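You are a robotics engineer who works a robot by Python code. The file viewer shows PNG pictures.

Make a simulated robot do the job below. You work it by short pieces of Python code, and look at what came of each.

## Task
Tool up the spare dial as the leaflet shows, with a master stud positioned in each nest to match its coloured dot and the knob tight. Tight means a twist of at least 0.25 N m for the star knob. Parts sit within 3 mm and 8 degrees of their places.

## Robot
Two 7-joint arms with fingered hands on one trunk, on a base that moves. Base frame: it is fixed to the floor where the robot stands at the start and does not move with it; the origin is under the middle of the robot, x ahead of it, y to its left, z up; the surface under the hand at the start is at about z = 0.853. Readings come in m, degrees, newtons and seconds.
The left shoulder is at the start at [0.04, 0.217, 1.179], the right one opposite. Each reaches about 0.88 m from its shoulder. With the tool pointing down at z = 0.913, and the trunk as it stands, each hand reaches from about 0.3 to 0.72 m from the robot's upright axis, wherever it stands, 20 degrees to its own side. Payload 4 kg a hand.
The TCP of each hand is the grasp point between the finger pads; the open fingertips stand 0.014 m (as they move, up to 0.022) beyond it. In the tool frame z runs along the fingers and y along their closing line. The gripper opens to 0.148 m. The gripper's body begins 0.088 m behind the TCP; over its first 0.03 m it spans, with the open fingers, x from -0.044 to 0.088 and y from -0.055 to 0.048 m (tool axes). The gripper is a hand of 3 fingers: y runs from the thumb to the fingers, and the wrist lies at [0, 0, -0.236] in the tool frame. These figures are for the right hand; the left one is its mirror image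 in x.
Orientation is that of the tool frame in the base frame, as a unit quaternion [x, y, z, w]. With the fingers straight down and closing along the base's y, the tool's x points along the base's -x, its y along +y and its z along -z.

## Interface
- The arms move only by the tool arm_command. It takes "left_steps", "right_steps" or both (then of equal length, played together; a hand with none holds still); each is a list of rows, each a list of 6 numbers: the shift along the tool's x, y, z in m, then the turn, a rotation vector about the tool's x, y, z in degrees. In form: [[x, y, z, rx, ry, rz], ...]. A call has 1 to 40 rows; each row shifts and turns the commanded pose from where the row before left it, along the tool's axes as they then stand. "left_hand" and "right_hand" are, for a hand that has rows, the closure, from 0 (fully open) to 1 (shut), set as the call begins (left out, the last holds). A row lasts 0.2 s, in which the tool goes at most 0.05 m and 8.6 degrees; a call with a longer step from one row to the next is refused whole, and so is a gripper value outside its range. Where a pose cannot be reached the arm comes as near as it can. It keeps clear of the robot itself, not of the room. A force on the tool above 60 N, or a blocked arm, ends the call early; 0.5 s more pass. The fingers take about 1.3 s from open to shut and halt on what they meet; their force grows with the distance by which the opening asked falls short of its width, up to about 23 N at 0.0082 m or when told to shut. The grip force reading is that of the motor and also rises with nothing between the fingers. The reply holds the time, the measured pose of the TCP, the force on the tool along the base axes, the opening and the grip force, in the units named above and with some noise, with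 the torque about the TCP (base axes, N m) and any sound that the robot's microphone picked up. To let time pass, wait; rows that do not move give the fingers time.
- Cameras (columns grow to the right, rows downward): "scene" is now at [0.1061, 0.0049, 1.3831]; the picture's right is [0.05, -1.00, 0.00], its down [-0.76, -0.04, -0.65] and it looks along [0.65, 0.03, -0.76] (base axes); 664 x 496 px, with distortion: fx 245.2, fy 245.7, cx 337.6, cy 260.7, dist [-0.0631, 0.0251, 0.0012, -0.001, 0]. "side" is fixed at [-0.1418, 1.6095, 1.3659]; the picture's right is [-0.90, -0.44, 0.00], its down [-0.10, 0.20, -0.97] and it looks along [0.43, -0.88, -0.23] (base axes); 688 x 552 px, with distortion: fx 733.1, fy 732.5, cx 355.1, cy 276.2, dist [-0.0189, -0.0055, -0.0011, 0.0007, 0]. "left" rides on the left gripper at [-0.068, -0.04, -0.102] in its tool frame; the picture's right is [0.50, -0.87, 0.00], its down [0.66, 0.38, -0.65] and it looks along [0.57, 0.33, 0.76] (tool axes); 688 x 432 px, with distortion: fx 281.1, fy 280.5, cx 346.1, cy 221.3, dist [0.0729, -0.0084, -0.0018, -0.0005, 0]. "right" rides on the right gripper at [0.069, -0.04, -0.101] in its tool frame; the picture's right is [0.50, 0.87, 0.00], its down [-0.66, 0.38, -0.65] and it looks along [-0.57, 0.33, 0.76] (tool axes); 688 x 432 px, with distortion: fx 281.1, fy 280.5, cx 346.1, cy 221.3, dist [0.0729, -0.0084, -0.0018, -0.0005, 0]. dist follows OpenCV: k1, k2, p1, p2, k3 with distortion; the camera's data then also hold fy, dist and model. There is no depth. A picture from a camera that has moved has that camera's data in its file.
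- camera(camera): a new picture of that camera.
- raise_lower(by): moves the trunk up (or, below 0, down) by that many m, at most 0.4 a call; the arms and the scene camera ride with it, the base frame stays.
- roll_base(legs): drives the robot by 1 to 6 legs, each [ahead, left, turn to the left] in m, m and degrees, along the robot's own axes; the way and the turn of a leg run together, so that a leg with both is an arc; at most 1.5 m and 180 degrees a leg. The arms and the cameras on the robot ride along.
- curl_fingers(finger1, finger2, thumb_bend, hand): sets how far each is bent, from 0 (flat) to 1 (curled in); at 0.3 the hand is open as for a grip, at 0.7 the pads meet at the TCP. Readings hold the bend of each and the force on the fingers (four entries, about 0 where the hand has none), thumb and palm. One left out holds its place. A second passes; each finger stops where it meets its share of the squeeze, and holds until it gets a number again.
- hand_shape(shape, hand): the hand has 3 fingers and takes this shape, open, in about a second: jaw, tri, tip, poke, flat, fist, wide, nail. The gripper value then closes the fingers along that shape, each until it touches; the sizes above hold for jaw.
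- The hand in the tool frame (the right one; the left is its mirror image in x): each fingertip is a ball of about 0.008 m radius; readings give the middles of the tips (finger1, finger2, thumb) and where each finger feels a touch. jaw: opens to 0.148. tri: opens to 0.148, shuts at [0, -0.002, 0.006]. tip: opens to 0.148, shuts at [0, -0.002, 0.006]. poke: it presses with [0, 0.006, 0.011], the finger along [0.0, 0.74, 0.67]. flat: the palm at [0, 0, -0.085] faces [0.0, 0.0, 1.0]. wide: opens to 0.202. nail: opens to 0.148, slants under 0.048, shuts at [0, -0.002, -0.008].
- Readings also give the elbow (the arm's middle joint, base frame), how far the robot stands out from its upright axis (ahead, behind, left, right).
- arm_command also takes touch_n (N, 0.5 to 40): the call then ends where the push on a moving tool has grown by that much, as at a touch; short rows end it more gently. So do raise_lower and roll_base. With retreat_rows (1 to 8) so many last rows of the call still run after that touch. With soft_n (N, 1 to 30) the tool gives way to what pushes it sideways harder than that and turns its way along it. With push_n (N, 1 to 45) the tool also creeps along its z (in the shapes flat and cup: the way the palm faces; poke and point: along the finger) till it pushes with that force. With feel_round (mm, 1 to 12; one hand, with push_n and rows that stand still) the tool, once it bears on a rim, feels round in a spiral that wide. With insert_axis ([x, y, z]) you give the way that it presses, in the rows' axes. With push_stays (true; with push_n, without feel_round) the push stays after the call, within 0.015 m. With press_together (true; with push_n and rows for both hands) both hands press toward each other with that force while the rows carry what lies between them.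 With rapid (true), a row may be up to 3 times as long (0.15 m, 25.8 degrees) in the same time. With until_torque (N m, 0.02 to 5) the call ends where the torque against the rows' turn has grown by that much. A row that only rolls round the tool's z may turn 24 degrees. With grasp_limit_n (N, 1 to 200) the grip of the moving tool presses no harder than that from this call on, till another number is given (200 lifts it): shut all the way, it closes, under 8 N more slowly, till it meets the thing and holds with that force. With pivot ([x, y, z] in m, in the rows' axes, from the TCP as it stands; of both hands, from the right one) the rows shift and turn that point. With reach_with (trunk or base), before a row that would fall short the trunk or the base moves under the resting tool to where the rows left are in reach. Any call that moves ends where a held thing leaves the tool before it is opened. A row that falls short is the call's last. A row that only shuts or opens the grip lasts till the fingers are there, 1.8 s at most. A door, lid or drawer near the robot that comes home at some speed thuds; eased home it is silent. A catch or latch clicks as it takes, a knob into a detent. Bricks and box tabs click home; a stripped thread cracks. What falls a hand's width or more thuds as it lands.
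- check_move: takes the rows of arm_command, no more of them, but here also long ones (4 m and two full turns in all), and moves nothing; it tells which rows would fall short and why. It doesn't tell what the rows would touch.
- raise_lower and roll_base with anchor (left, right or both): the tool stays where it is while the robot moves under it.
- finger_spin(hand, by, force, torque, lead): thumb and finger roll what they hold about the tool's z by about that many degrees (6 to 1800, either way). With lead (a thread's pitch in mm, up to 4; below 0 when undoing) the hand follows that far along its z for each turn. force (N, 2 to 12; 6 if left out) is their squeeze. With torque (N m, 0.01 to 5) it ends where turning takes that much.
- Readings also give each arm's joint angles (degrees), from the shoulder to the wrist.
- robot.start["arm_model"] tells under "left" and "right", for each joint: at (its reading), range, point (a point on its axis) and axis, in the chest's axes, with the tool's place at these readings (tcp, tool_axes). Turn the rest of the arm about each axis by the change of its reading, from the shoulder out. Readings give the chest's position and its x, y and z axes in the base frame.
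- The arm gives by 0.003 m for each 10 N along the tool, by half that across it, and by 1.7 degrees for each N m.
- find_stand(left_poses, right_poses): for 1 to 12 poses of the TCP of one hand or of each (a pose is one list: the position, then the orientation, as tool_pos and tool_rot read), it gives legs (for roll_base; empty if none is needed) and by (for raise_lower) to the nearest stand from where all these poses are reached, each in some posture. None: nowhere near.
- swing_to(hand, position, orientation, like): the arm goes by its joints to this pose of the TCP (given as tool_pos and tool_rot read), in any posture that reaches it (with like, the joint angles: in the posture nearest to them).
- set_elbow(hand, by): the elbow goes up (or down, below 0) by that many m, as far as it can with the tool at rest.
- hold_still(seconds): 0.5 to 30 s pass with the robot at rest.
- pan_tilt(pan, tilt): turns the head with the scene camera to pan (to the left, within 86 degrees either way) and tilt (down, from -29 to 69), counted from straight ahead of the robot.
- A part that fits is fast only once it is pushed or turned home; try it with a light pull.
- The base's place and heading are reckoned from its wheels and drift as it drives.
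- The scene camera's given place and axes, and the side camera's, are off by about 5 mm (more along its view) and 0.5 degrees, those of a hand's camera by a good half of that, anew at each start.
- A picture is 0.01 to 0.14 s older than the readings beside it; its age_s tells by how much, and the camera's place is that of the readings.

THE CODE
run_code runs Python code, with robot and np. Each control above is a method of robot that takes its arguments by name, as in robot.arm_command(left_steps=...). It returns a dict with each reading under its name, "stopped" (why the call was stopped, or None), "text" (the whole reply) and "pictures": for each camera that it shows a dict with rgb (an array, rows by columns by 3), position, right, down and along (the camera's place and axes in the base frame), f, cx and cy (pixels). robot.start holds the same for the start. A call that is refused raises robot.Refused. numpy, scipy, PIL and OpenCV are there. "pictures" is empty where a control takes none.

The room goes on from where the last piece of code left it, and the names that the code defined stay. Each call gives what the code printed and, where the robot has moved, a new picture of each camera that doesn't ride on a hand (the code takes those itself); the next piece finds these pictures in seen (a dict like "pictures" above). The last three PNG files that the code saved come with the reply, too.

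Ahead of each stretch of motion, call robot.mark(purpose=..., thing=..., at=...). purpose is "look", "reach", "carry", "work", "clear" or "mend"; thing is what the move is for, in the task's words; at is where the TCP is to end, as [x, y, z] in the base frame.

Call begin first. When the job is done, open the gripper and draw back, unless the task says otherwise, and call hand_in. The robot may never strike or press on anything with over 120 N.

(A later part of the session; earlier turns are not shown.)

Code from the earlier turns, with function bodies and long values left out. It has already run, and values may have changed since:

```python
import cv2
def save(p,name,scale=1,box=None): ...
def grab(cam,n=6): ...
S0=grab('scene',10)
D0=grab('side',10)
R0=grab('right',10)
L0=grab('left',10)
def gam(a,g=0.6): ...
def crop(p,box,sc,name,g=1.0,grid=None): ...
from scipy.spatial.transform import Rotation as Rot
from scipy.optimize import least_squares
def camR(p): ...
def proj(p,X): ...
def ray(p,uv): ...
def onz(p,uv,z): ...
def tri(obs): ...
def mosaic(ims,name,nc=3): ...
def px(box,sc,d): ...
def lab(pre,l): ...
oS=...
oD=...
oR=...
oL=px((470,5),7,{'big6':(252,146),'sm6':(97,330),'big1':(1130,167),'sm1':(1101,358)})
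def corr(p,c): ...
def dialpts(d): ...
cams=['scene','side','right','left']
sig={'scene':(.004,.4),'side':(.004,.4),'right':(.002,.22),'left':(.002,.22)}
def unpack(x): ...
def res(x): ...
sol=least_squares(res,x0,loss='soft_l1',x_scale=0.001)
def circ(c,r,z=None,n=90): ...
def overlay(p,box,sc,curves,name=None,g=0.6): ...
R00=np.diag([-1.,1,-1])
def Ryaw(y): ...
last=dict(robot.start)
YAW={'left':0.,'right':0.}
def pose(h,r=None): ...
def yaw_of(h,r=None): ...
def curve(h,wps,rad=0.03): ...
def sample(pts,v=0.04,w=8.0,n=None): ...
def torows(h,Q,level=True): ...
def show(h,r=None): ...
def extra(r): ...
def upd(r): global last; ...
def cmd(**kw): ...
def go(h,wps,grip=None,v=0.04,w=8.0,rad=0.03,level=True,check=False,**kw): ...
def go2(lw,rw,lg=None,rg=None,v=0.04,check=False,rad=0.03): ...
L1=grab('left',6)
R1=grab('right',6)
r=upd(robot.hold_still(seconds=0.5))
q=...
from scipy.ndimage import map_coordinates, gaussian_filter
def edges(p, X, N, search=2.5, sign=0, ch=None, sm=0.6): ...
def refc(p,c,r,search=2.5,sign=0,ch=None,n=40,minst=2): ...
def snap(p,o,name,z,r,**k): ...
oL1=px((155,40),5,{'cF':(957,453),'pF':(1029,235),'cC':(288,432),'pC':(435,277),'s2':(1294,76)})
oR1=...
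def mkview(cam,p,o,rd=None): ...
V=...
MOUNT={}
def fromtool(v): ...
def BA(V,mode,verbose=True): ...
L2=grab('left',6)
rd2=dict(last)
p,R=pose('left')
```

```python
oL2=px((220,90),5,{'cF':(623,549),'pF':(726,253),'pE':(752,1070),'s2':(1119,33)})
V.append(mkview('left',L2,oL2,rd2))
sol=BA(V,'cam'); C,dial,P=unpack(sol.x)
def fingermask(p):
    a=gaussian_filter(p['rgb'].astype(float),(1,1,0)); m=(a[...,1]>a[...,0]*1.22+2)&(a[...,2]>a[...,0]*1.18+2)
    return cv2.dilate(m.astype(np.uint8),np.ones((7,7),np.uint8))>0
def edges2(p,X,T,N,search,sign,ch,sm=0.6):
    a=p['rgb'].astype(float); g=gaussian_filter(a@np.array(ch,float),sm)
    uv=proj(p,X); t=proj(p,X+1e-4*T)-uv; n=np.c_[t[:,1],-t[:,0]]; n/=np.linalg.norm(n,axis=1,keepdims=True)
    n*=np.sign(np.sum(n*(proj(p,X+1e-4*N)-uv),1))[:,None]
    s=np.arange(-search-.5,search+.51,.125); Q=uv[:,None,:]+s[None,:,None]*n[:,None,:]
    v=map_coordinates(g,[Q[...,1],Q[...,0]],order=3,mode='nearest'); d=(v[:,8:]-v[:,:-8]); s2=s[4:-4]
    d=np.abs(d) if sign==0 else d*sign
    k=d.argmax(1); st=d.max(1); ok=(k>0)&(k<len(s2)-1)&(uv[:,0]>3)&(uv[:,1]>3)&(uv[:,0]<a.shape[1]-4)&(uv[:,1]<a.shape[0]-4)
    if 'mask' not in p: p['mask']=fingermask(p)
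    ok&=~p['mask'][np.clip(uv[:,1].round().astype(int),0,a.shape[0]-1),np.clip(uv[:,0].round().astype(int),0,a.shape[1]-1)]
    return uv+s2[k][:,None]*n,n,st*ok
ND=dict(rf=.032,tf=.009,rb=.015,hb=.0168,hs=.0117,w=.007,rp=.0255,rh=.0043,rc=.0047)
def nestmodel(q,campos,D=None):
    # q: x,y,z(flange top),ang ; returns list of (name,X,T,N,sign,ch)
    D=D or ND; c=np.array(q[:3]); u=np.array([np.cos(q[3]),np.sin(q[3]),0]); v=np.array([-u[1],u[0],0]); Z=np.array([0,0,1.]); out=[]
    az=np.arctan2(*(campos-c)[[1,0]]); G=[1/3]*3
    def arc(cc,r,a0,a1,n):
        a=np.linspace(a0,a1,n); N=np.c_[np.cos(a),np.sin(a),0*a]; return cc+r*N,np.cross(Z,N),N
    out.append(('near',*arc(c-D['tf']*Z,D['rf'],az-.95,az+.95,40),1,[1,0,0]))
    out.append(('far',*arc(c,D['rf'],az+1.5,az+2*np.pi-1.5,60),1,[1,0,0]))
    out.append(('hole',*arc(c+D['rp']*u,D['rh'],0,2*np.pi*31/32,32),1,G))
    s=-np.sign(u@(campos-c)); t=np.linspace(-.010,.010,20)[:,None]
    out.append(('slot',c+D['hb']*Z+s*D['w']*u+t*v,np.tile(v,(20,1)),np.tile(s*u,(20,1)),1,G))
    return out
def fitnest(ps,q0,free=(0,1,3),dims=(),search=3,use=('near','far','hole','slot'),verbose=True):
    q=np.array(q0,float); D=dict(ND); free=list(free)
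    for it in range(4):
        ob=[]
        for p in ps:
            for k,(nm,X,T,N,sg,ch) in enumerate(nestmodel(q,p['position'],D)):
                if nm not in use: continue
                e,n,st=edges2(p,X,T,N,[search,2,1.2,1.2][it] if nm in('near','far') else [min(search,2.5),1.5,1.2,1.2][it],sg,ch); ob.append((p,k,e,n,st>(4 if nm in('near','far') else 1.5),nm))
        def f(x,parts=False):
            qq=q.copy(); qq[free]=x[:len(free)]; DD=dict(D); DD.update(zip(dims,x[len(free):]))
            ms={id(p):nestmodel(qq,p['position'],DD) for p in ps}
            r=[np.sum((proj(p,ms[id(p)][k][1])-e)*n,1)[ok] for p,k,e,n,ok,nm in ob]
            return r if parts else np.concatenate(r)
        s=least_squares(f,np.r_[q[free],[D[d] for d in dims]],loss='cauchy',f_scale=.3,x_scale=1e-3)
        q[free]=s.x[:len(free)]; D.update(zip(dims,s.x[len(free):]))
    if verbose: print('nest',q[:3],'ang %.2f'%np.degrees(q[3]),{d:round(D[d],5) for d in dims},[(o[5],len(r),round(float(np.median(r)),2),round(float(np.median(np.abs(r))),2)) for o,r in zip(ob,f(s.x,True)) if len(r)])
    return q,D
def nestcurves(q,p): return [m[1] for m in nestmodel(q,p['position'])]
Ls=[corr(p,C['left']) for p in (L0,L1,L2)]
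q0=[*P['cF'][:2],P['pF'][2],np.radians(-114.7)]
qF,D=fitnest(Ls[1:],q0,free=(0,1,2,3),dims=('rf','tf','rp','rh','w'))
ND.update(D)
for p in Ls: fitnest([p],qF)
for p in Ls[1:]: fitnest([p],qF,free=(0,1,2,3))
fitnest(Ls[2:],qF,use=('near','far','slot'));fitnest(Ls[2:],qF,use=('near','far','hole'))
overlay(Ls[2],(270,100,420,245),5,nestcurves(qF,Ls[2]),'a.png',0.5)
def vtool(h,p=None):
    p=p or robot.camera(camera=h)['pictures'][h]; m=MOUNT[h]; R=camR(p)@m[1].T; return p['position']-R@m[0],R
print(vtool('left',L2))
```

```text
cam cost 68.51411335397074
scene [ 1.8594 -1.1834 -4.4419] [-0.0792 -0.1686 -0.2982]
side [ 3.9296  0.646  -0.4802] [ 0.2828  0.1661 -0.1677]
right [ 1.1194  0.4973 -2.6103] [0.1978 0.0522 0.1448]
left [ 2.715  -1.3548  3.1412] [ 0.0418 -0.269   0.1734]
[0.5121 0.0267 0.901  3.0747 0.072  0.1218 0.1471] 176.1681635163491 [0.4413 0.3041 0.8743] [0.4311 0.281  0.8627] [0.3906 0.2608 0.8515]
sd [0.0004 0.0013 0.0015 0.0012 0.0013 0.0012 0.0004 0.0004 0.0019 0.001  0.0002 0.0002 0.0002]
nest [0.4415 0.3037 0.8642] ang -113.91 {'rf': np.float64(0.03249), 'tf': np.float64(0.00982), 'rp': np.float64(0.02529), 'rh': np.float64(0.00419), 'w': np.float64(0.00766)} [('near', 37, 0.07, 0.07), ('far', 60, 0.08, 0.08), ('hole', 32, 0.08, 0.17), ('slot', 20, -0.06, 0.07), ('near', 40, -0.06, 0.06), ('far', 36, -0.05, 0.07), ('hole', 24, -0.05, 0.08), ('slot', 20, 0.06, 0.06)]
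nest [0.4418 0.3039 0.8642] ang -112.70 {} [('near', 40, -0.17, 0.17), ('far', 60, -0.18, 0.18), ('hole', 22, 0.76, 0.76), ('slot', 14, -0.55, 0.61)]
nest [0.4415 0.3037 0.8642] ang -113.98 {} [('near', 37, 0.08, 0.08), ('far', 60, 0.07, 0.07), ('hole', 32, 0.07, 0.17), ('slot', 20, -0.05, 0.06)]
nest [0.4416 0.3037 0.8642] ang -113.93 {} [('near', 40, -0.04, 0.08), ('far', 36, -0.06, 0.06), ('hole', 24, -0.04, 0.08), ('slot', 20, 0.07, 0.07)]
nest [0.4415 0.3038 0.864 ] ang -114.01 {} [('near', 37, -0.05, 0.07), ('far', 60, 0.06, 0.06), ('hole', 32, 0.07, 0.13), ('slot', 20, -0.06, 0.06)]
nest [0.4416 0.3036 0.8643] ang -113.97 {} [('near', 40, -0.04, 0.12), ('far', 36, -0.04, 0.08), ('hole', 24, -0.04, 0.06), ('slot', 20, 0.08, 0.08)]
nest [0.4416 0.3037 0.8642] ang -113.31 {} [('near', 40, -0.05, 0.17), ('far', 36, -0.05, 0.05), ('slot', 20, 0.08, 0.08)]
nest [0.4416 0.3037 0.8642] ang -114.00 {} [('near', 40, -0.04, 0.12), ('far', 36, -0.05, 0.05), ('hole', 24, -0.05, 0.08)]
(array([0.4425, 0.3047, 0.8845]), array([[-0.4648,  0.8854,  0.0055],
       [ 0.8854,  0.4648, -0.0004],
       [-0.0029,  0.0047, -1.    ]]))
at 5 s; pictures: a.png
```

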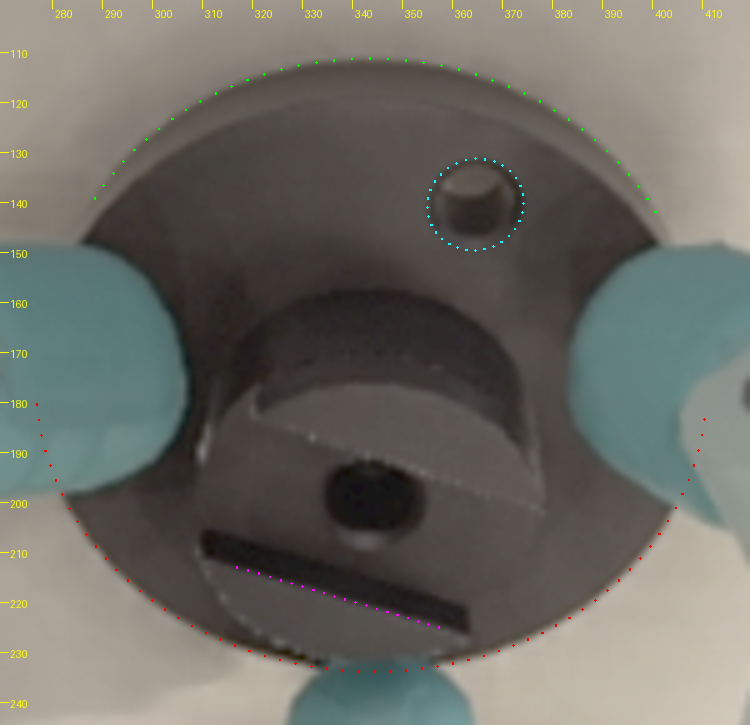

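```python
def tvec(h,d): return pose(h)[1].T@np.array(d,float)
def brow(h,d,yaw=0.): return [float(x) for x in np.r_[tvec(h,d),0,0,-yaw]]
rows=[brow('left',[.0003,-.00015,-.0015])]*2+[brow('left',[0,0,-.001])]*9+[brow('left',[0,0,.0008])]*2
r=cmd(left_steps=rows,touch_n=3,retreat_rows=2); show('left'); print(vtool('left')[0],r['left_fingertips'])
print(r['text'][:300])
```

```text
>> a touch in row 7; it went on from row 12
left t 8.1 pos [0.4441 0.3047 0.8809] yaw -62.26 tilt [0.16 0.04] F [-0.6, 1.1, 0.6] M [-0.01, -0.03, -0.02] gap 0.0404 gf 0.1 ff [0.0, 0.0, 0.1, 0.0, 0.1, 0.0] stop: None
[0.4449 0.3032 0.8821] [[-0.0243, 0.0151, 0.0056], [0.0249, 0.0151, 0.0059], [-0.0001, -0.0289, 0.0064]]
t: 8.1
left_tool_pos: [0.4441, 0.3047, 0.8809]
left_tool_rot: [0.517, 0.856, 0.001, 0.001]
left_force: [-0.6, 1.1, 0.6]
left_moment: [-0.01, -0.03, -0.02]
left_finger_gap: 0.0404
left_gripper_force: 0.1
left_shape: jaw
left_bend: [0.59, 0.59, 0.59]
left_finger forces: [0.0, 0.0, 0.1, 0.0, 0.1, 0.0]
at 8 s; pictures: scene, side
```

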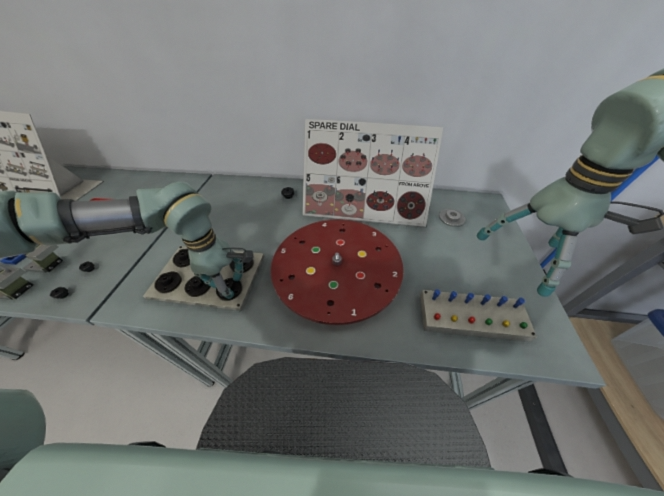

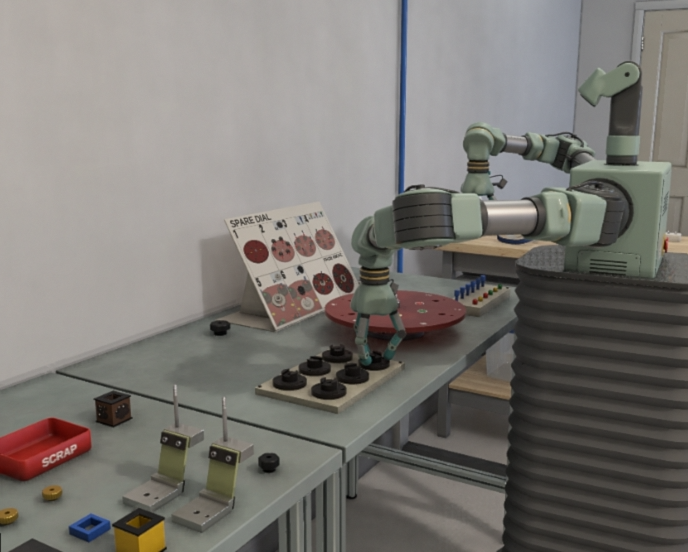

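```python
def shot(h,n=3):
    p=grab(h,n); q=corr(p,C[h]); q['vt']=vtool(h,p); q['raw']=p; q['rd']=pose(h); return q
L3=shot('left'); q,_=fitnest([L3],qF,search=4); q,_=fitnest([L3],q,free=(0,1,2,3))
print(L3['vt'][0],L3['rd'][0]); print(last['left_joint angles'],rd2['left_joint angles'])
print(robot.check_move(left_steps=[[0]*6])['text'])
overlay(L3,(270,100,420,255),4,nestcurves(q,L3),'a.png',0.5)
```

```text
nest [0.4418 0.3025 0.8642] ang -113.79 {} [('near', 40, 0.2, 0.2), ('far', 37, 0.2, 0.2), ('hole', 28, 0.07, 0.07), ('slot', 20, 0.32, 0.32)]
nest [0.4419 0.3027 0.8638] ang -113.96 {} [('near', 40, 0.08, 0.19), ('far', 37, -0.05, 0.07), ('hole', 28, -0.05, 0.07), ('slot', 20, 0.13, 0.19)]
[0.4449 0.3032 0.8821] [0.4441 0.3047 0.8809]
[97.4, 56.8, -111.9, 112.7, -118.4, 87.7, -122.4] [97.8, 57.1, -112.0, 113.2, -118.4, 87.9, -122.4]
every row is in reach
left fingertips at the last pose, as now bent (base frame): [[0.467, 0.289, 0.874], [0.445, 0.333, 0.874], [0.419, 0.291, 0.874]]
at 8 s; pictures: scene, side, a.png
```

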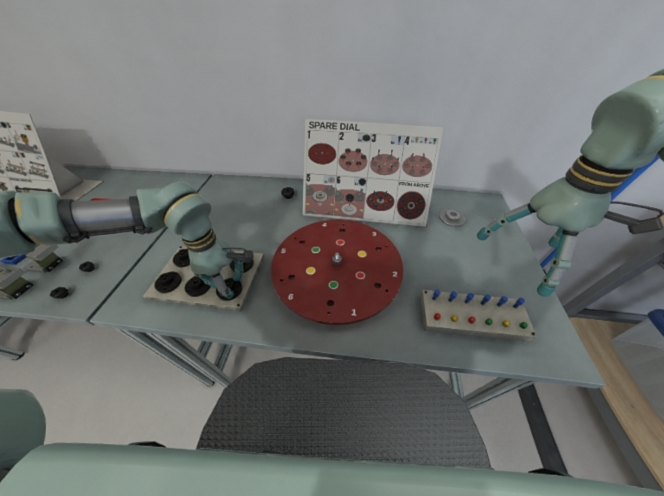

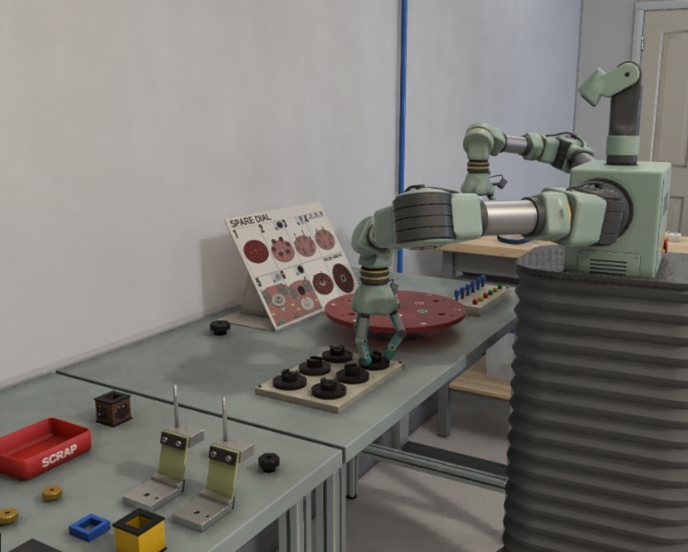

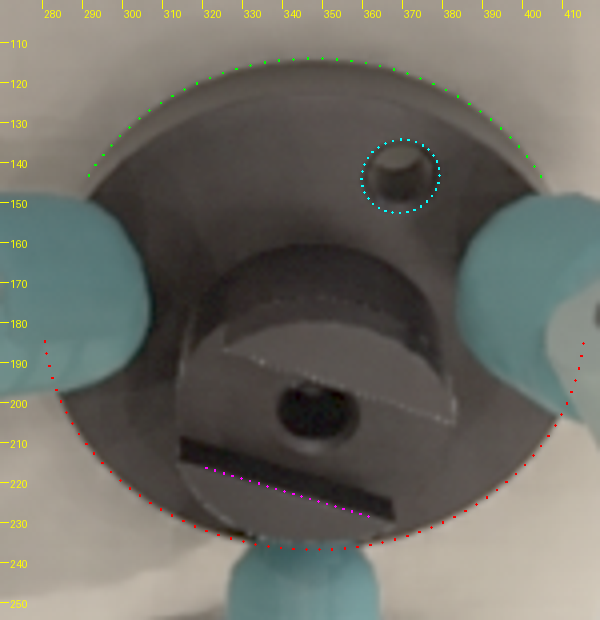

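```python
Ls[2]['vt']=vtool('left',L2); Ls[2]['rd']=pose('left',rd2)
for p in (Ls[1],Ls[2],L3):
    q=refc(p,P['s2'],.0037,search=3,sign=1); print('screw',q[1],q[2:])
    for n in 'CE':
        v=P['p'+n]-P['c'+n]; fitnest([p],[*P['c'+n][:2],.8642,np.arctan2(v[1],v[0])],free=(0,1),use=('near','far'),search=4)
print(Ls[2]['vt'][0],Ls[2]['rd'][0]); print(L3['vt'][0],L3['rd'][0])
print(np.degrees(Rot.from_matrix(L3['vt'][1]@Ls[2]['vt'][1].T).as_rotvec()),np.degrees(Rot.from_matrix(L3['rd'][1]@Ls[2]['rd'][1].T).as_rotvec()))
AM=robot.start['arm_model']
def fk(h,qj,rd=None):
    rd=rd or last; m=AM[h]; T=np.eye(4)
    for a0,pt,ax,a in zip(m['at'],m['point'],m['axis'],qj):
        R=Rot.from_rotvec(np.array(ax)/np.linalg.norm(ax)*np.radians(a-a0)).as_matrix(); M=np.eye(4); M[:3,:3]=R; M[:3,3]=np.array(pt)-R@np.array(pt); T=T@M
    Rc=np.array(rd['chest axes']).T
    return np.array(rd['chest position'])+Rc@(T[:3,:3]@m['tcp']+T[:3,3]),Rc@T[:3,:3]@np.array(m['tool_axes']).T
print(fk('left',rd2['left_joint angles'],rd2)[0],fk('left',last['left_joint angles'])[0],fk('left',robot.start['left_joint angles'],robot.start)[0])
```

```text
screw [0.398  0.2672 0.855 ] (np.float64(-0.25851949647350053), np.float64(0.13507730586682448), np.float64(1.0))
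nest [0.5285 0.2979 0.8642] ang -143.70 {} [('near', 40, 0.08, 0.08), ('far', 37, 0.08, 0.08)]
nest [0.4475 0.3911 0.8642] ang 139.69 {} [('near', 40, 0.08, 0.08), ('far', 41, 0.19, 0.19)]
screw [0.398  0.2671 0.855 ] (np.float64(0.11691230342317646), np.float64(0.36650691546529335), np.float64(1.0))
nest [0.5292 0.2979 0.8642] ang -143.70 {} [('near', 28, -0.05, 0.06), ('far', 24, -0.04, 0.05)]
nest [0.4476 0.3914 0.8642] ang 139.69 {} [('near', 20, 0.01, 0.07), ('far', 40, -0.05, 0.07)]
screw [0.3986 0.266  0.855 ] (np.float64(0.21248952874064958), np.float64(0.29257029516345784), np.float64(0.975))
nest [0.5292 0.297  0.8642] ang -143.70 {} [('near', 26, -0.05, 0.07), ('far', 23, -0.04, 0.08)]
nest [0.4478 0.3899 0.8642] ang 139.69 {} [('near', 19, 0.18, 0.18), ('far', 40, 0.21, 0.21)]
[0.4425 0.3047 0.8845] [0.4414 0.3044 0.8834]
[0.4449 0.3032 0.8821] [0.4441 0.3047 0.8809]
[-0.0719 -0.132   0.0381] [0. 0. 0.]
[0.4383 0.3055 0.8877] [0.4401 0.305  0.8855] [0.5059 0.2912 1.1562]
at 8 s; pictures: none, as the robot has not moved
```

```python
r=cmd(left_steps=[brow('left',[-.0005,0,-.001])]*2)
r=cmd(left_steps=[[0]*6]*3,left_hand=0.87,grasp_limit_n=18); show('left'); print(r['left_fingertips'])
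L4=shot('left'); q,_=fitnest([L4],qF,search=4,free=(0,1,2,3))
def intool(p,X): return p['vt'][1].T@(np.array(X)-p['vt'][0])
print(intool(L4,q[:3])*1000)
overlay(L4,(250,100,440,275),4,nestcurves(q,L4),'a.png',0.5)
```

```text
left t 10.0 pos [0.4421 0.3036 0.8777] yaw -62.26 tilt [0.16 0.04] F [0.7, -0.6, 0.3] M [0.03, 0.02, 0.0] gap 0.0301 gf 17.7 ff [15.1, 15.2, 0.1, 0.1, 15.2, 0.0] stop: None
[[-0.0188, 0.0095, 0.0046], [0.0186, 0.0113, 0.0044], [0.0001, -0.0202, 0.0051]]
nest [0.4409 0.3036 0.8632] ang -113.74 {} [('near', 40, 0.07, 0.17), ('far', 29, -0.05, 0.08), ('hole', 23, -0.05, 0.17), ('slot', 19, 0.07, 0.07)]
[ 0.7619 -1.4031 15.817 ]
at 10 s; pictures: scene, side, a.png
```

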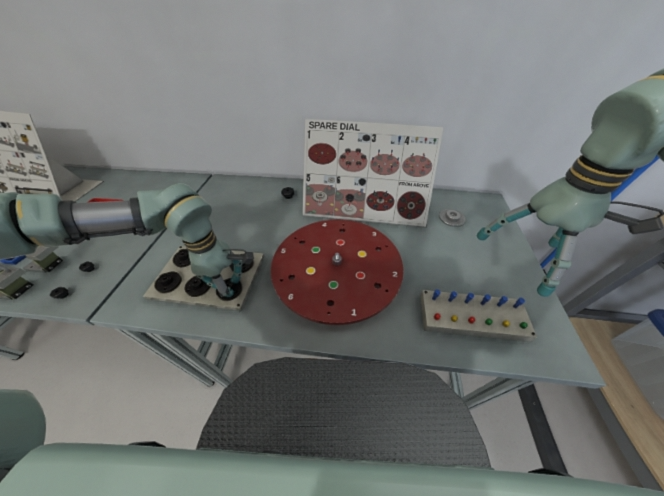

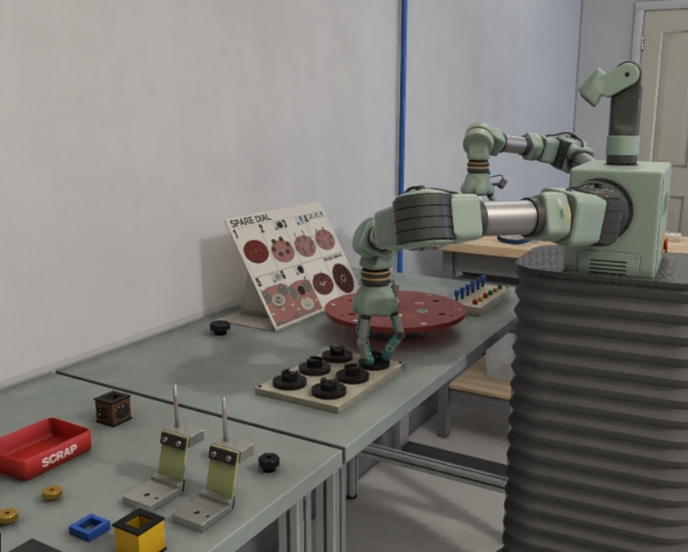

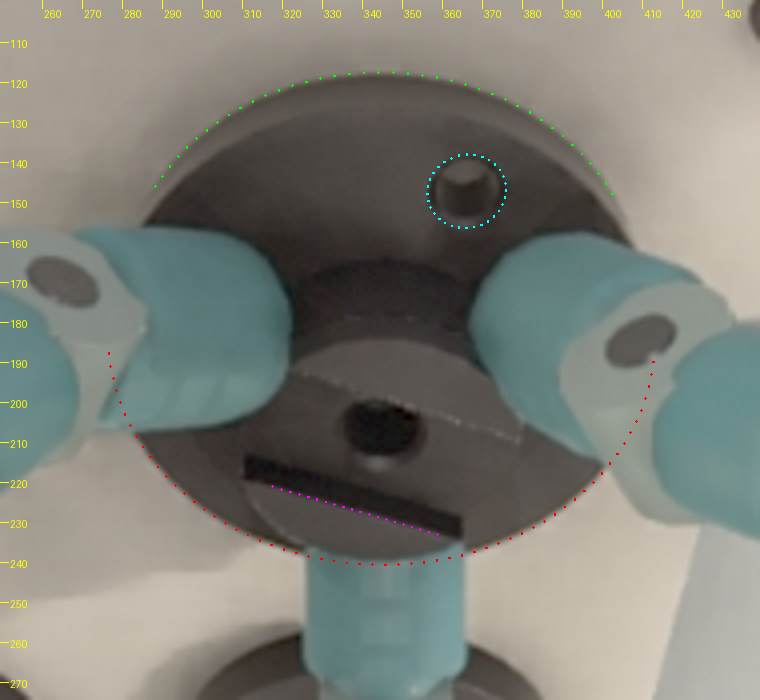

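```python
DP=dialpts(dial); G={'left':np.array([.00076,-.0014,0])}
def stang(i): return np.degrees(dial[3])+60*(i-1)
def wrap(a,ref=0): return ref+(a-ref+180)%360-180
def tcpfor(h,X,yaw): return np.array(X[:2])-(Ryaw(yaw)@G[h])[:2]
yw=yaw_of('left')+wrap(stang(3)-np.degrees(q[3])); t=tcpfor('left',DP['big3'],yw); p=pose('left')[0]; y0=yaw_of('left')
robot.mark(purpose='carry',thing='nest to station 3',at=[float(t[0]),float(t[1]),.927])
go('left',[[p[0],p[1],p[2]+.02,y0]],v=0.008,level=False)
go('left',[[p[0],p[1],1.0,y0+5],[t[0],t[1],1.0,yw],[t[0],t[1],.962,yw]],rad=.05)
L5=shot('left'); D1=grab('side',6); print(last['left_joint angles'])
save(L5,'a.png',2); crop(D1,(345,250,425,310),9,'b.png',.6,10)
```

```text
left t 11.4 pos [0.4422 0.3035 0.8978] yaw -62.26 tilt [0.16 0.04] F [0.7, 0.5, -3.8] M [0.01, -0.01, 0.03] gap 0.03 gf 18.3 ff [15.1, 15.0, 0.1, 0.1, 14.4, 0.0] stop: None
left t 15.5 pos [ 0.5676 -0.0801  0.9635] yaw -12.29 tilt [-0.08  0.35] F [0.1, 0.0, -3.6] M [0.0, 0.03, -0.05] gap 0.03 gf 17.8 ff [15.2, 15.4, 0.0, 0.1, 14.4, 0.1] stop: None
[97.3, -6.3, -100.4, 55.2, -110.0, 102.7, -74.1]
at 16 s; pictures: scene, side, a.png, b.png
```

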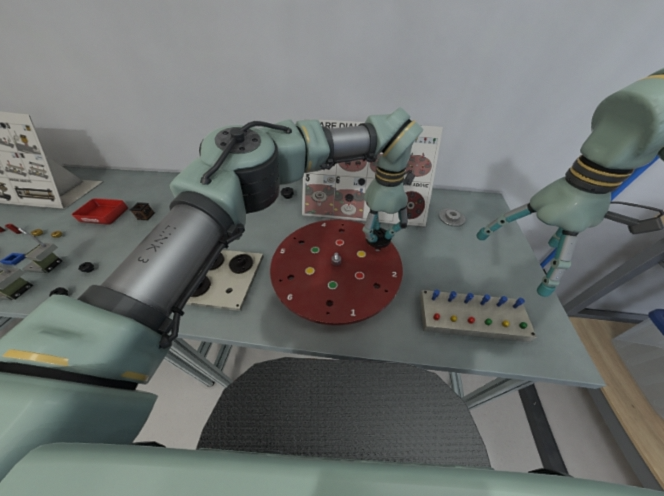

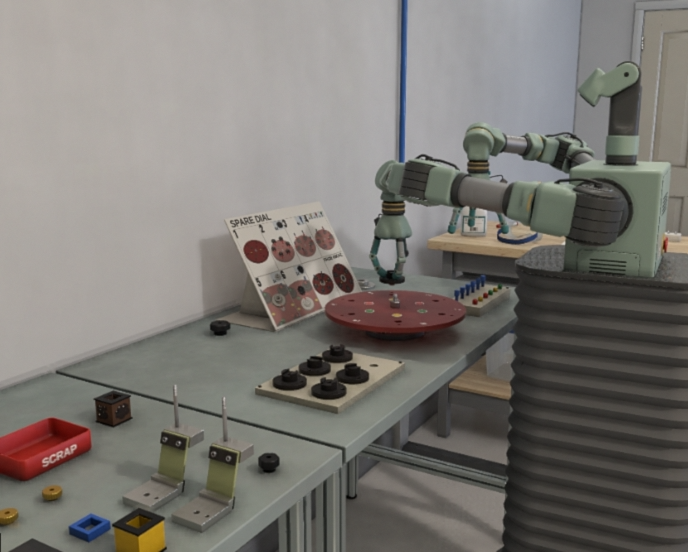

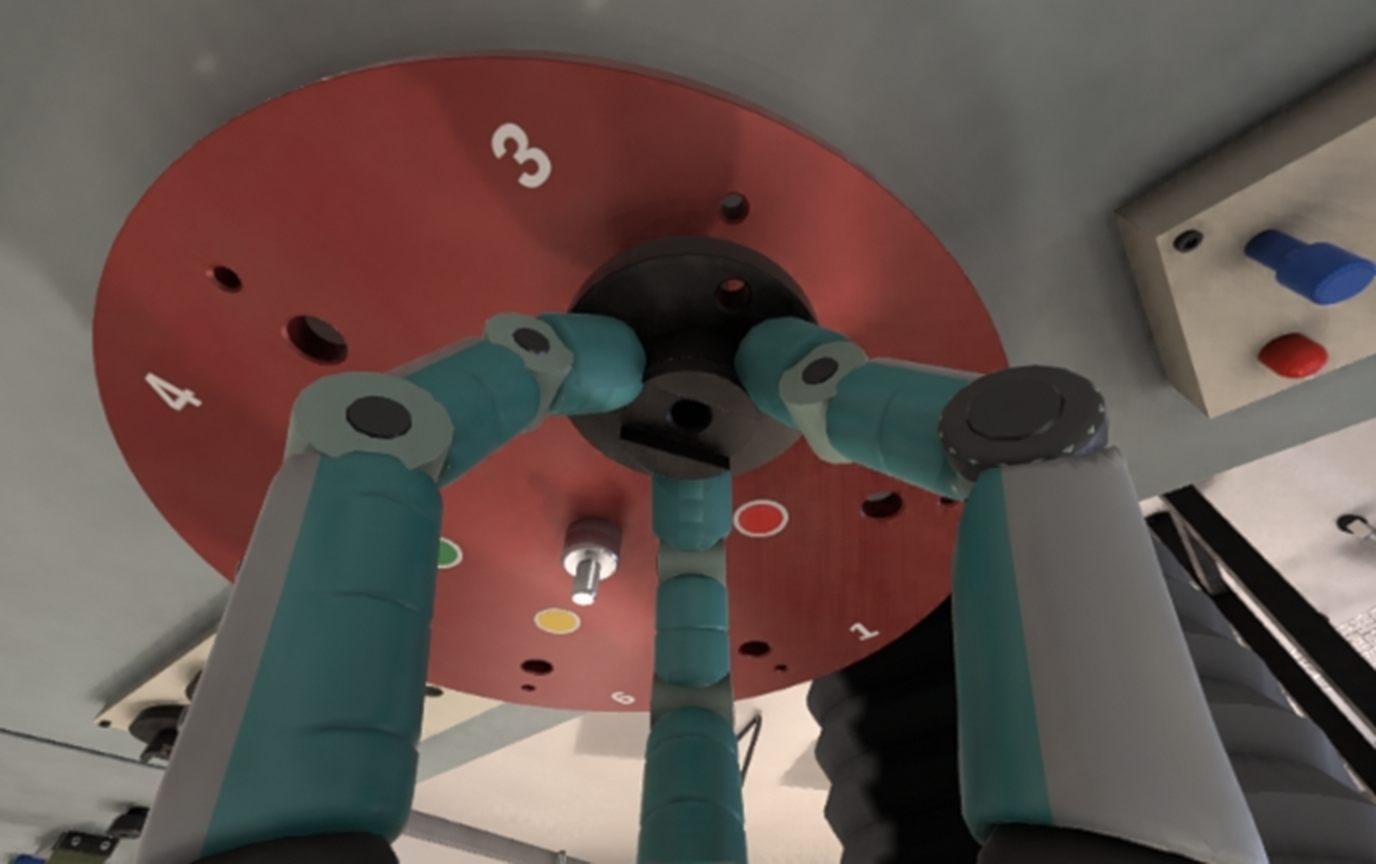

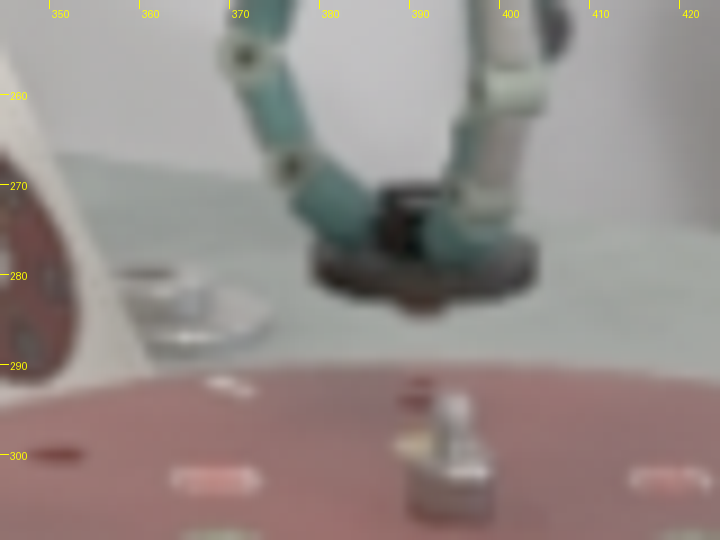

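```python
DD=dict(R=.170,T=.010,rdot=.0120,rbig=.0083,rsm=.0042,ddot=dial[4],dbig=dial[5],dsm=dial[6])
PLACED=set()
def redmask(p):
    if 'red' not in p:
        a=gaussian_filter(p['rgb'].astype(float),(.7,.7,0)); p['red']=(a[...,0]>1.4*a[...,1]+3)&(a[...,0]>1.4*a[...,2]+3)
    return p['red']
def dialmodel(campos,D=None,skip=()):
    D=D or DD; c=dial[:3]; Z=np.array([0,0,1.]); out=[]
    def arc(cc,r,n):
        a=np.linspace(0,2*np.pi,n,endpoint=False); N=np.c_[np.cos(a),np.sin(a),0*a]; return cc+r*N,np.cross(Z,N),N
    X,T,N=arc(c,D['R'],180); X=X.copy(); side=np.sum((campos-X)*N,1)>0; X[side,2]-=D['T']
    out.append(('rim',X,T,N,-1,[1,-1,0]))
    for i in range(1,7):
        a=dial[3]+(i-1)*np.pi/3; u=np.array([np.cos(a),np.sin(a),0])
        out.append(('dot%d'%i,*arc(c+D['ddot']*u,D['rdot'],28),-1,[0,.3,.7]))
        if i not in skip:
            out.append(('big%d'%i,*arc(c+D['dbig']*u,D['rbig'],20),1,[1,0,0])); out.append(('sm%d'%i,*arc(c+D['dsm']*u,D['rsm'],14),1,[1,0,0]))
    return out
def wcorr(p,x):
    q=dict(p); q['position']=p['position']+x[:3]; R=Rot.from_rotvec(x[3:6]).as_matrix(); q['right'],q['down'],q['along']=(R@camR(p)).T
    if 'vt' in p: q['vt']=(q['position']+R@(p['vt'][0]-p['position']),R@p['vt'][1])
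    return q
def dialobs(p,D,search,skip):
    ob=[]; red=redmask(p); H,W=red.shape
    for k,(nm,X,T,N,sg,ch) in enumerate(dialmodel(p['position'],D,skip)):
        if ((X-p['position'])@p['along']).min()<.03 and nm!='rim': continue
        e,n,st=edges2(p,X,T,N,search,sg,ch); t=(e+n*(-3 if nm=='rim' else 2.5)).round().astype(int)
        ok=(st>3)&red[np.clip(t[:,1],0,H-1),np.clip(t[:,0],0,W-1)]&((X-p['position'])@p['along']>.03)
        if nm=='rim':
            t=(e+n*3).round().astype(int); ok&=~red[np.clip(t[:,1],0,H-1),np.clip(t[:,0],0,W-1)]
            ok&=np.abs(np.sum((p['position']-X)*N,1))>.02
        if ok.sum()>=(10 if nm=='rim' else .45*len(X)): ob.append((k,e,n,ok,nm))
    return ob
WT={'ri':.6,'do':1.,'bi':.6,'sm':.6}
def fitcam(ps,dims=(),search=(6,3,1.5,1.2),skip=None,verbose=True,pri=(.002,.35)):
    skip=PLACED if skip is None else skip; x=np.r_[np.zeros(6*len(ps)),[DD[d] for d in dims]]; m=6*len(ps)
    for p in ps: redmask(p); p.setdefault('mask',fingermask(p))
    for it,sr in enumerate(search):
        D=dict(DD); D.update(zip(dims,x[m:])); obs=[dialobs(wcorr(p,x[6*i:6*i+6]),D,sr,skip) for i,p in enumerate(ps)]
        def f(x,parts=False):
            D=dict(DD); D.update(zip(dims,x[m:])); r=[]
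            for i,p in enumerate(ps):
                q=wcorr(p,x[6*i:6*i+6]); M=dialmodel(p['position'],D,skip)
                r+=[np.sum((proj(q,M[k][1][ok])-e[ok])*n[ok],1)*(1 if parts else WT[nm[:2]]) for k,e,n,ok,nm in obs[i]]
                if not parts: r+=[x[6*i:6*i+3]/pri[0]*.3,x[6*i+3:6*i+6]/np.radians(pri[1])*.3]
            return r if parts else np.concatenate(r)
        s=least_squares(f,x,loss='cauchy',f_scale=[1.5,.7,.35,.3][min(it,3)],x_scale=1e-3); x=s.x
    if verbose:
        rr=iter(f(x,True))
        for i in range(len(ps)): print('cam fix mm',(x[6*i:6*i+3]*1000).round(1),'deg',np.degrees(x[6*i+3:6*i+6]).round(2),' '.join('%s:%.2f'%(o[4],np.median(np.abs(next(rr)))) for o in obs[i]))
        if dims: print(dict(zip(dims,x[m:].round(5))))
    return [wcorr(p,x[6*i:6*i+6]) for i,p in enumerate(ps)],dict(zip(dims,x[m:]))
print(np.linalg.norm(onz(corr(R0,C['right']),[(275,150),(420,16.5),(385,249.3)],dial[2])[:,:2]-dial[:2],axis=1))
ps,D=fitcam([L5,corr(R0,C['right']),corr(R1,C['right']),Ls[0]],dims=('R','rdot','rbig','rsm','ddot','dsm'))
DD.update(D); L5c=ps[0]
overlay(L5c,(40,20,520,365),3,[m[1] for m in dialmodel(L5c['position'])],'a.png',0.7)
```

```text
[0.169  0.1696 0.1669]
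cam fix mm [0.2 2.9 0.4] deg [-0.35 -0.02  0.27] rim:0.15 big1:0.25 sm1:0.18 dot2:0.57 big2:0.57 sm3:0.53 big4:0.13 sm4:0.33 dot6:0.51 big6:0.15 sm6:0.20
cam fix mm [-2.  -1.1 -0.9] deg [ 0.13 -0.25  0.  ] rim:0.07 dot1:0.19 big1:0.41 sm1:0.24 dot2:0.10 big2:0.56 sm2:0.60 dot3:0.07 big3:0.39 sm3:0.40 dot4:0.18 big4:0.28 sm4:0.16 dot5:0.18 big5:0.42 sm5:0.25 dot6:0.09 big6:0.26 sm6:0.24
cam fix mm [-0.7  1.8 -1.4] deg [-0.03 -0.18 -0.04] rim:0.20 dot1:0.27 dot2:0.22 big2:0.48 sm2:0.16 dot3:0.20 big3:0.34 dot4:0.35 big4:0.20 dot5:0.29 big5:0.19 sm5:0.44 dot6:0.21 big6:0.55
cam fix mm [-0.2  0.8  0.6] deg [ 0.01 -0.01  0.17] rim:0.17 big1:0.22 sm1:0.12 big6:0.65 sm6:0.27
{'R': np.float64(0.16951), 'rdot': np.float64(0.01224), 'rbig': np.float64(0.00818), 'rsm': np.float64(0.00341), 'ddot': np.float64(0.0719), 'dsm': np.float64(0.14708)}
at 16 s; pictures: a.png
```

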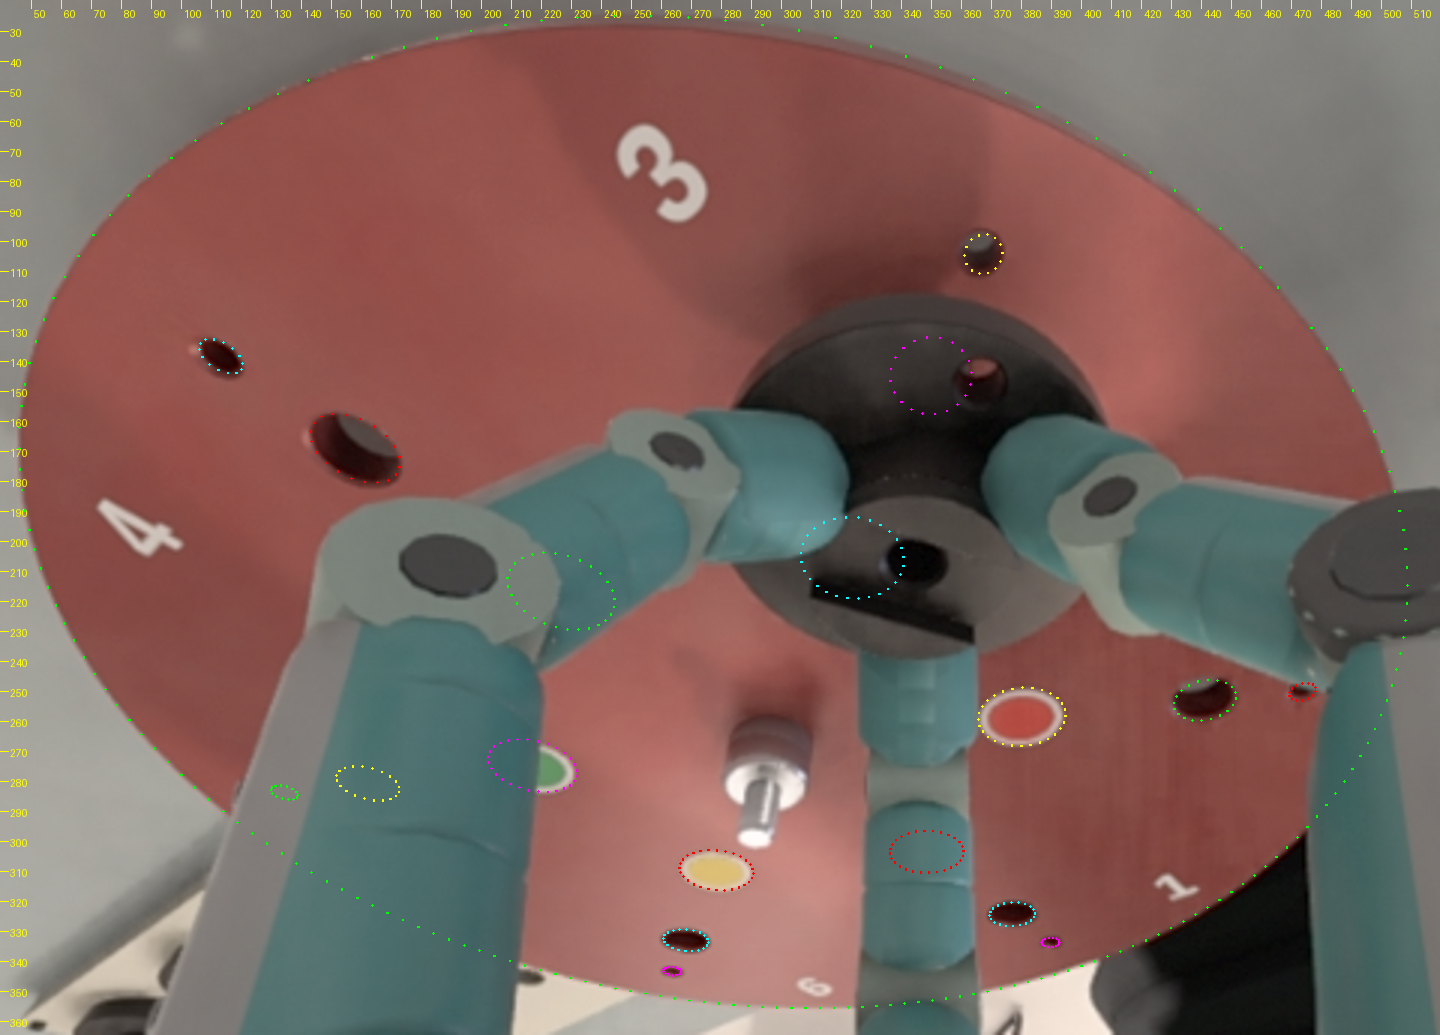

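```python
GAM=2.2
def edges2(p,X,T,N,search,sign,ch,sm=0.5):
    key=('g',tuple(ch),GAM); cache=p.setdefault('cache',{})
    if key not in cache:
        from scipy.ndimage import spline_filter
        cache[key]=spline_filter(gaussian_filter(((p['rgb']/255.)**GAM)@np.array(ch,float),sm),3)
    g=cache[key]; H,W=g.shape
    uv=proj(p,X); t=proj(p,X+1e-4*T)-uv; n=np.c_[t[:,1],-t[:,0]]; n/=np.linalg.norm(n,axis=1,keepdims=True)
    n*=np.sign(np.sum(n*(proj(p,X+1e-4*N)-uv),1))[:,None]
    s=np.arange(-search-.5,search+.51,.125); Q=uv[:,None,:]+s[None,:,None]*n[:,None,:]
    v=map_coordinates(g,[np.clip(Q[...,1],0,H-1),np.clip(Q[...,0],0,W-1)],order=3,mode='nearest',prefilter=False); d=(v[:,8:]-v[:,:-8]); s2=s[4:-4]
    d=np.abs(d) if sign==0 else d*sign
    k=d.argmax(1); I=np.arange(len(k)); vm=np.maximum(np.abs(v[I,k+4]),2e-3 if min(ch)>=0 else .02); st=d.max(1)*255/GAM*vm**(1/GAM-1)
    ok=(k>0)&(k<len(s2)-1)&(uv[:,0]>3)&(uv[:,1]>3)&(uv[:,0]<W-4)&(uv[:,1]<H-4)
    if 'mask' not in p: p['mask']=fingermask(p)
    ok&=~p['mask'][np.clip(uv[:,1].round().astype(int),0,H-1),np.clip(uv[:,0].round().astype(int),0,W-1)]
    return uv+s2[k][:,None]*n,n,st*ok
pp=[L5,corr(R0,C['right']),corr(R1,C['right']),Ls[0]]
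for GAM in (1.0,2.2):
    ps,D=fitcam(pp,dims=('R','T','rdot','rbig','rsm','ddot','dsm'))
    q_,D2=fitnest(Ls[1:],qF,free=(0,1,2,3),dims=('rf','tf','rp','rh','w'))
```

```text
cam fix mm [0.2 3.  0.4] deg [-0.36 -0.    0.28] rim:0.18 big1:0.27 sm1:0.16 dot2:0.60 big2:0.53 sm3:0.55 big4:0.19 sm4:0.33 dot6:0.53 big6:0.19 sm6:0.20
cam fix mm [-1.8 -1.2 -0.9] deg [ 0.14 -0.23  0.01] rim:0.15 dot1:0.21 big1:0.42 sm1:0.27 dot2:0.11 big2:0.59 sm2:0.54 dot3:0.07 big3:0.40 sm3:0.47 dot4:0.17 big4:0.15 sm4:0.16 dot5:0.17 big5:0.41 sm5:0.19 dot6:0.10 big6:0.25 sm6:0.24
cam fix mm [-1.   0.6 -0.8] deg [-0.02 -0.15 -0.04] rim:0.18 dot1:0.18 dot2:0.23 big2:0.44 sm2:0.10 dot3:0.18 big3:0.45 dot4:0.35 big4:0.33 dot5:0.29 big5:0.20 sm5:0.31 dot6:0.18 big6:0.42
cam fix mm [-0.3  0.8  0.5] deg [ 0.01 -0.01  0.22] rim:0.19 big1:0.19 sm1:0.19 big6:0.61 sm6:0.29
{'R': np.float64(0.16944), 'T': np.float64(0.0111), 'rdot': np.float64(0.01225), 'rbig': np.float64(0.00819), 'rsm': np.float64(0.00338), 'ddot': np.float64(0.07194), 'dsm': np.float64(0.1471)}
nest [0.4415 0.3037 0.8642] ang -113.92 {'rf': np.float64(0.0325), 'tf': np.float64(0.00974), 'rp': np.float64(0.02527), 'rh': np.float64(0.00417), 'w': np.float64(0.00768)} [('near', 38, 0.07, 0.08), ('far', 60, 0.08, 0.08), ('hole', 32, 0.08, 0.18), ('slot', 20, -0.05, 0.08), ('near', 40, -0.06, 0.06), ('far', 36, -0.05, 0.07), ('hole', 25, -0.04, 0.08), ('slot', 20, 0.07, 0.07)]
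cam fix mm [0.4 2.4 0.5] deg [-0.44  0.06  0.17] rim:0.17 big1:0.16 sm1:0.27 dot2:0.24 big2:0.35 sm3:0.42 big4:0.19 sm4:0.36 dot6:0.24 big6:0.20 sm6:0.17
cam fix mm [-0.  -0.4 -0.4] deg [0.04 0.01 0.05] rim:0.17 dot1:0.16 big1:0.12 sm1:0.05 dot2:0.08 big2:0.24 sm2:0.18 dot3:0.08 big3:0.24 sm3:0.39 dot4:0.18 big4:0.31 sm4:0.21 dot5:0.18 big5:0.21 sm5:0.43 dot6:0.07 big6:0.30 sm6:0.25
cam fix mm [ 0.1  1.3 -1.5] deg [ 0.01 -0.04  0.  ] rim:0.30 dot1:0.25 dot2:0.20 big2:0.35 sm2:0.11 dot3:0.16 big3:0.22 dot4:0.36 big4:0.21 dot5:0.18 big5:0.30 sm5:0.45 dot6:0.08 big6:0.34
cam fix mm [-0.7  0.7 -0.2] deg [-0.02 -0.08  0.08] rim:0.13 big1:0.24 sm1:0.09 big6:0.28 sm6:0.24
{'R': np.float64(0.17), 'T': np.float64(-0.0017), 'rdot': np.float64(0.01182), 'rbig': np.float64(0.00894), 'rsm': np.float64(0.00403), 'ddot': np.float64(0.0718), 'dsm': np.float64(0.14727)}
nest [0.4415 0.3038 0.8641] ang -113.92 {'rf': np.float64(0.03267), 'tf': np.float64(0.00969), 'rp': np.float64(0.02535), 'rh': np.float64(0.00422), 'w': np.float64(0.00777)} [('near', 38, 0.07, 0.08), ('far', 60, 0.08, 0.08), ('hole', 32, 0.02, 0.08), ('slot', 20, -0.05, 0.08), ('near', 40, -0.05, 0.07), ('far', 36, -0.16, 0.17), ('hole', 25, -0.04, 0.08), ('slot', 20, 0.07, 0.07)]
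at 16 s; pictures: none, as the robot has not moved
```

```python
DD.update(D); ND.update(D2); L5c=ps[0]
def stn(i,key='dbig'):
    a=dial[3]+(i-1)*np.pi/3; return dial[:3]+DD[key]*np.array([np.cos(a),np.sin(a),0])
def toolframe_cam(p):
    # the picture's camera expressed in a frame where the tool is upright at the origin with yaw 0
    t,R=p['vt']; M=R00@R.T; q=dict(p); q['position']=M@(p['position']-t); q['right'],q['down'],q['along']=(M@camR(p)).T; return q
def heldnest(p,ang0,verbose=True):
    q,_=fitnest([toolframe_cam(p)],[-.00076,-.0014,-.0158,np.radians(ang0)],free=(0,1,2,3),search=4,verbose=verbose); return q
def held2world(p,X): t,R=p['vt']; return t+R@R00@np.array(X)
def yawR(R): R=R@R00; return np.degrees(np.arctan2(R[1,0]-R[0,1],R[0,0]+R[1,1]))
h4=heldnest(L4,-113.8+62.3); h5=heldnest(L5c,-113.8+62.3)
tip=held2world(L5c,h5[:3]-[0,0,.0185])
print('spigot tip',tip,'hole',stn(3),'err mm',(stn(3)-tip)*1000,'ang err',wrap(stang(3)-yawR(L5c['vt'][1])-np.degrees(h5[3])),'tilt',np.degrees(L5c['vt'][1][:2,2]))
print('vt raw',L5['vt'][0],'fixed',L5c['vt'][0],'reading',L5['rd'][0])
print('sm3 seen',onz(L5c,[(366.5,103.3)],dial[2]),stn(3,'dsm'))
```

```text
nest [-0.0009 -0.0014 -0.0159] ang -51.28 {} [('near', 40, 0.01, 0.08), ('far', 29, -0.05, 0.05), ('hole', 22, 0.06, 0.06), ('slot', 19, 0.07, 0.07)]
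nest [-0.0006 -0.0015 -0.0155] ang -51.31 {} [('near', 38, -0.05, 0.08), ('far', 23, 0.83, 0.83), ('hole', 13, 0.08, 0.19), ('slot', 20, -0.04, 0.04)]
spigot tip [ 0.5666 -0.08    0.9302] hole [ 0.5658 -0.0826  0.901 ] err mm [ -0.7648  -2.5713 -29.1143] ang err -0.4086432900157888 tilt [ 0.0398 -0.006 ]
vt raw [ 0.5673 -0.0802  0.964 ] fixed [ 0.5674 -0.0787  0.9642] reading [ 0.5676 -0.0801  0.9635]
sm3 seen [[ 0.5777 -0.1059  0.901 ]] [ 0.577  -0.1054  0.901 ]
at 16 s; pictures: none, as the robot has not moved
```

```python
def relrows(h,d,dyaw=0.,n=4,tilt=None,lat_first=True):
    d=np.array(d,float); wt=np.ones(n)
    if n>=3: wt[0]=.7; wt[-1]=.4
    wt/=wt.sum(); wl=wt.copy()
    if lat_first and n>=3: wl=np.r_[np.ones(n-1),0]*np.linspace(1.3,.5,n); wl/=wl.sum()
    R=pose(h)[1]; rows=[]; rv=np.radians([0,0,dyaw])+(np.zeros(3) if tilt is None else tilt)
    for a,b in zip(wt,wl):
        rows.append([float(x) for x in np.r_[R.T@np.array([d[0]*b,d[1]*b,d[2]*a]),np.degrees(R.T@rv*b)]]); R=Rot.from_rotvec(rv*b).as_matrix()@R
    return rows
def rel(h,d,dyaw=0.,n=4,tilt=None,grip=None,**kw):
    a={h+'_steps':relrows(h,d,dyaw,n,tilt)}
    if grip is not None: a[h+'_hand']=float(grip)
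    r=cmd(**a,**kw); show(h); return r
def nesterr(i,hq,name='a.png'):
    p=shot('left'); pc=fitcam([p],skip=PLACED|{i} if pose('left')[0][2]<.95 else PLACED)[0][0]; h=heldnest(pc,np.degrees(hq[3]))
    tip=held2world(pc,h[:3]-[0,0,.0185]); e=stn(i)-tip; ea=wrap(stang(i)-yawR(pc['vt'][1])-np.degrees(h[3]))
    print('err mm',(e*1000).round(2),'ang err %.2f'%ea,'tilt',np.degrees(pc['vt'][1][:2,2]).round(2))
    if name: overlay(pc,(230,70,470,290),3,[m[1] for m in dialmodel(pc['position'])]+[np.array([held2world(pc,x) for x in c]) for c in nestcurves(h,toolframe_cam(pc))],name,0.6)
    return e,ea,pc,h
rel('left',[-.0008,-.0026,-.025],-0.4,n=4)
e,ea,pc,h=nesterr(3,h4)
```

```text
left t 16.8 pos [ 0.5683 -0.084   0.938 ] yaw -12.63 tilt [-0.01 -0.11] F [0.2, 0.1, -3.3] M [0.01, -0.02, -0.02] gap 0.0304 gf 18.2 ff [15.8, 16.5, 0.1, 0.0, 15.1, 0.0] stop: None
cam fix mm [ 0.9  2.  -0.1] deg [-0.26  0.09  0.23] rim:0.18 big1:0.08 sm1:0.16 dot2:0.21 big2:0.25 big4:0.28 sm4:0.38 dot6:0.31 big6:0.11 sm6:0.12
nest [-0.0021 -0.0015 -0.0163] ang -48.67 {} [('near', 8, 0.13, 0.19), ('far', 21, 0.18, 0.34), ('hole', 19, -0.05, 0.09), ('slot', 19, -0.34, 0.41)]
err mm [ 0.43  1.4  -3.21] ang err -2.74 tilt [-0.07 -0.41]
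at 17 s; pictures: scene, side, a.png
```

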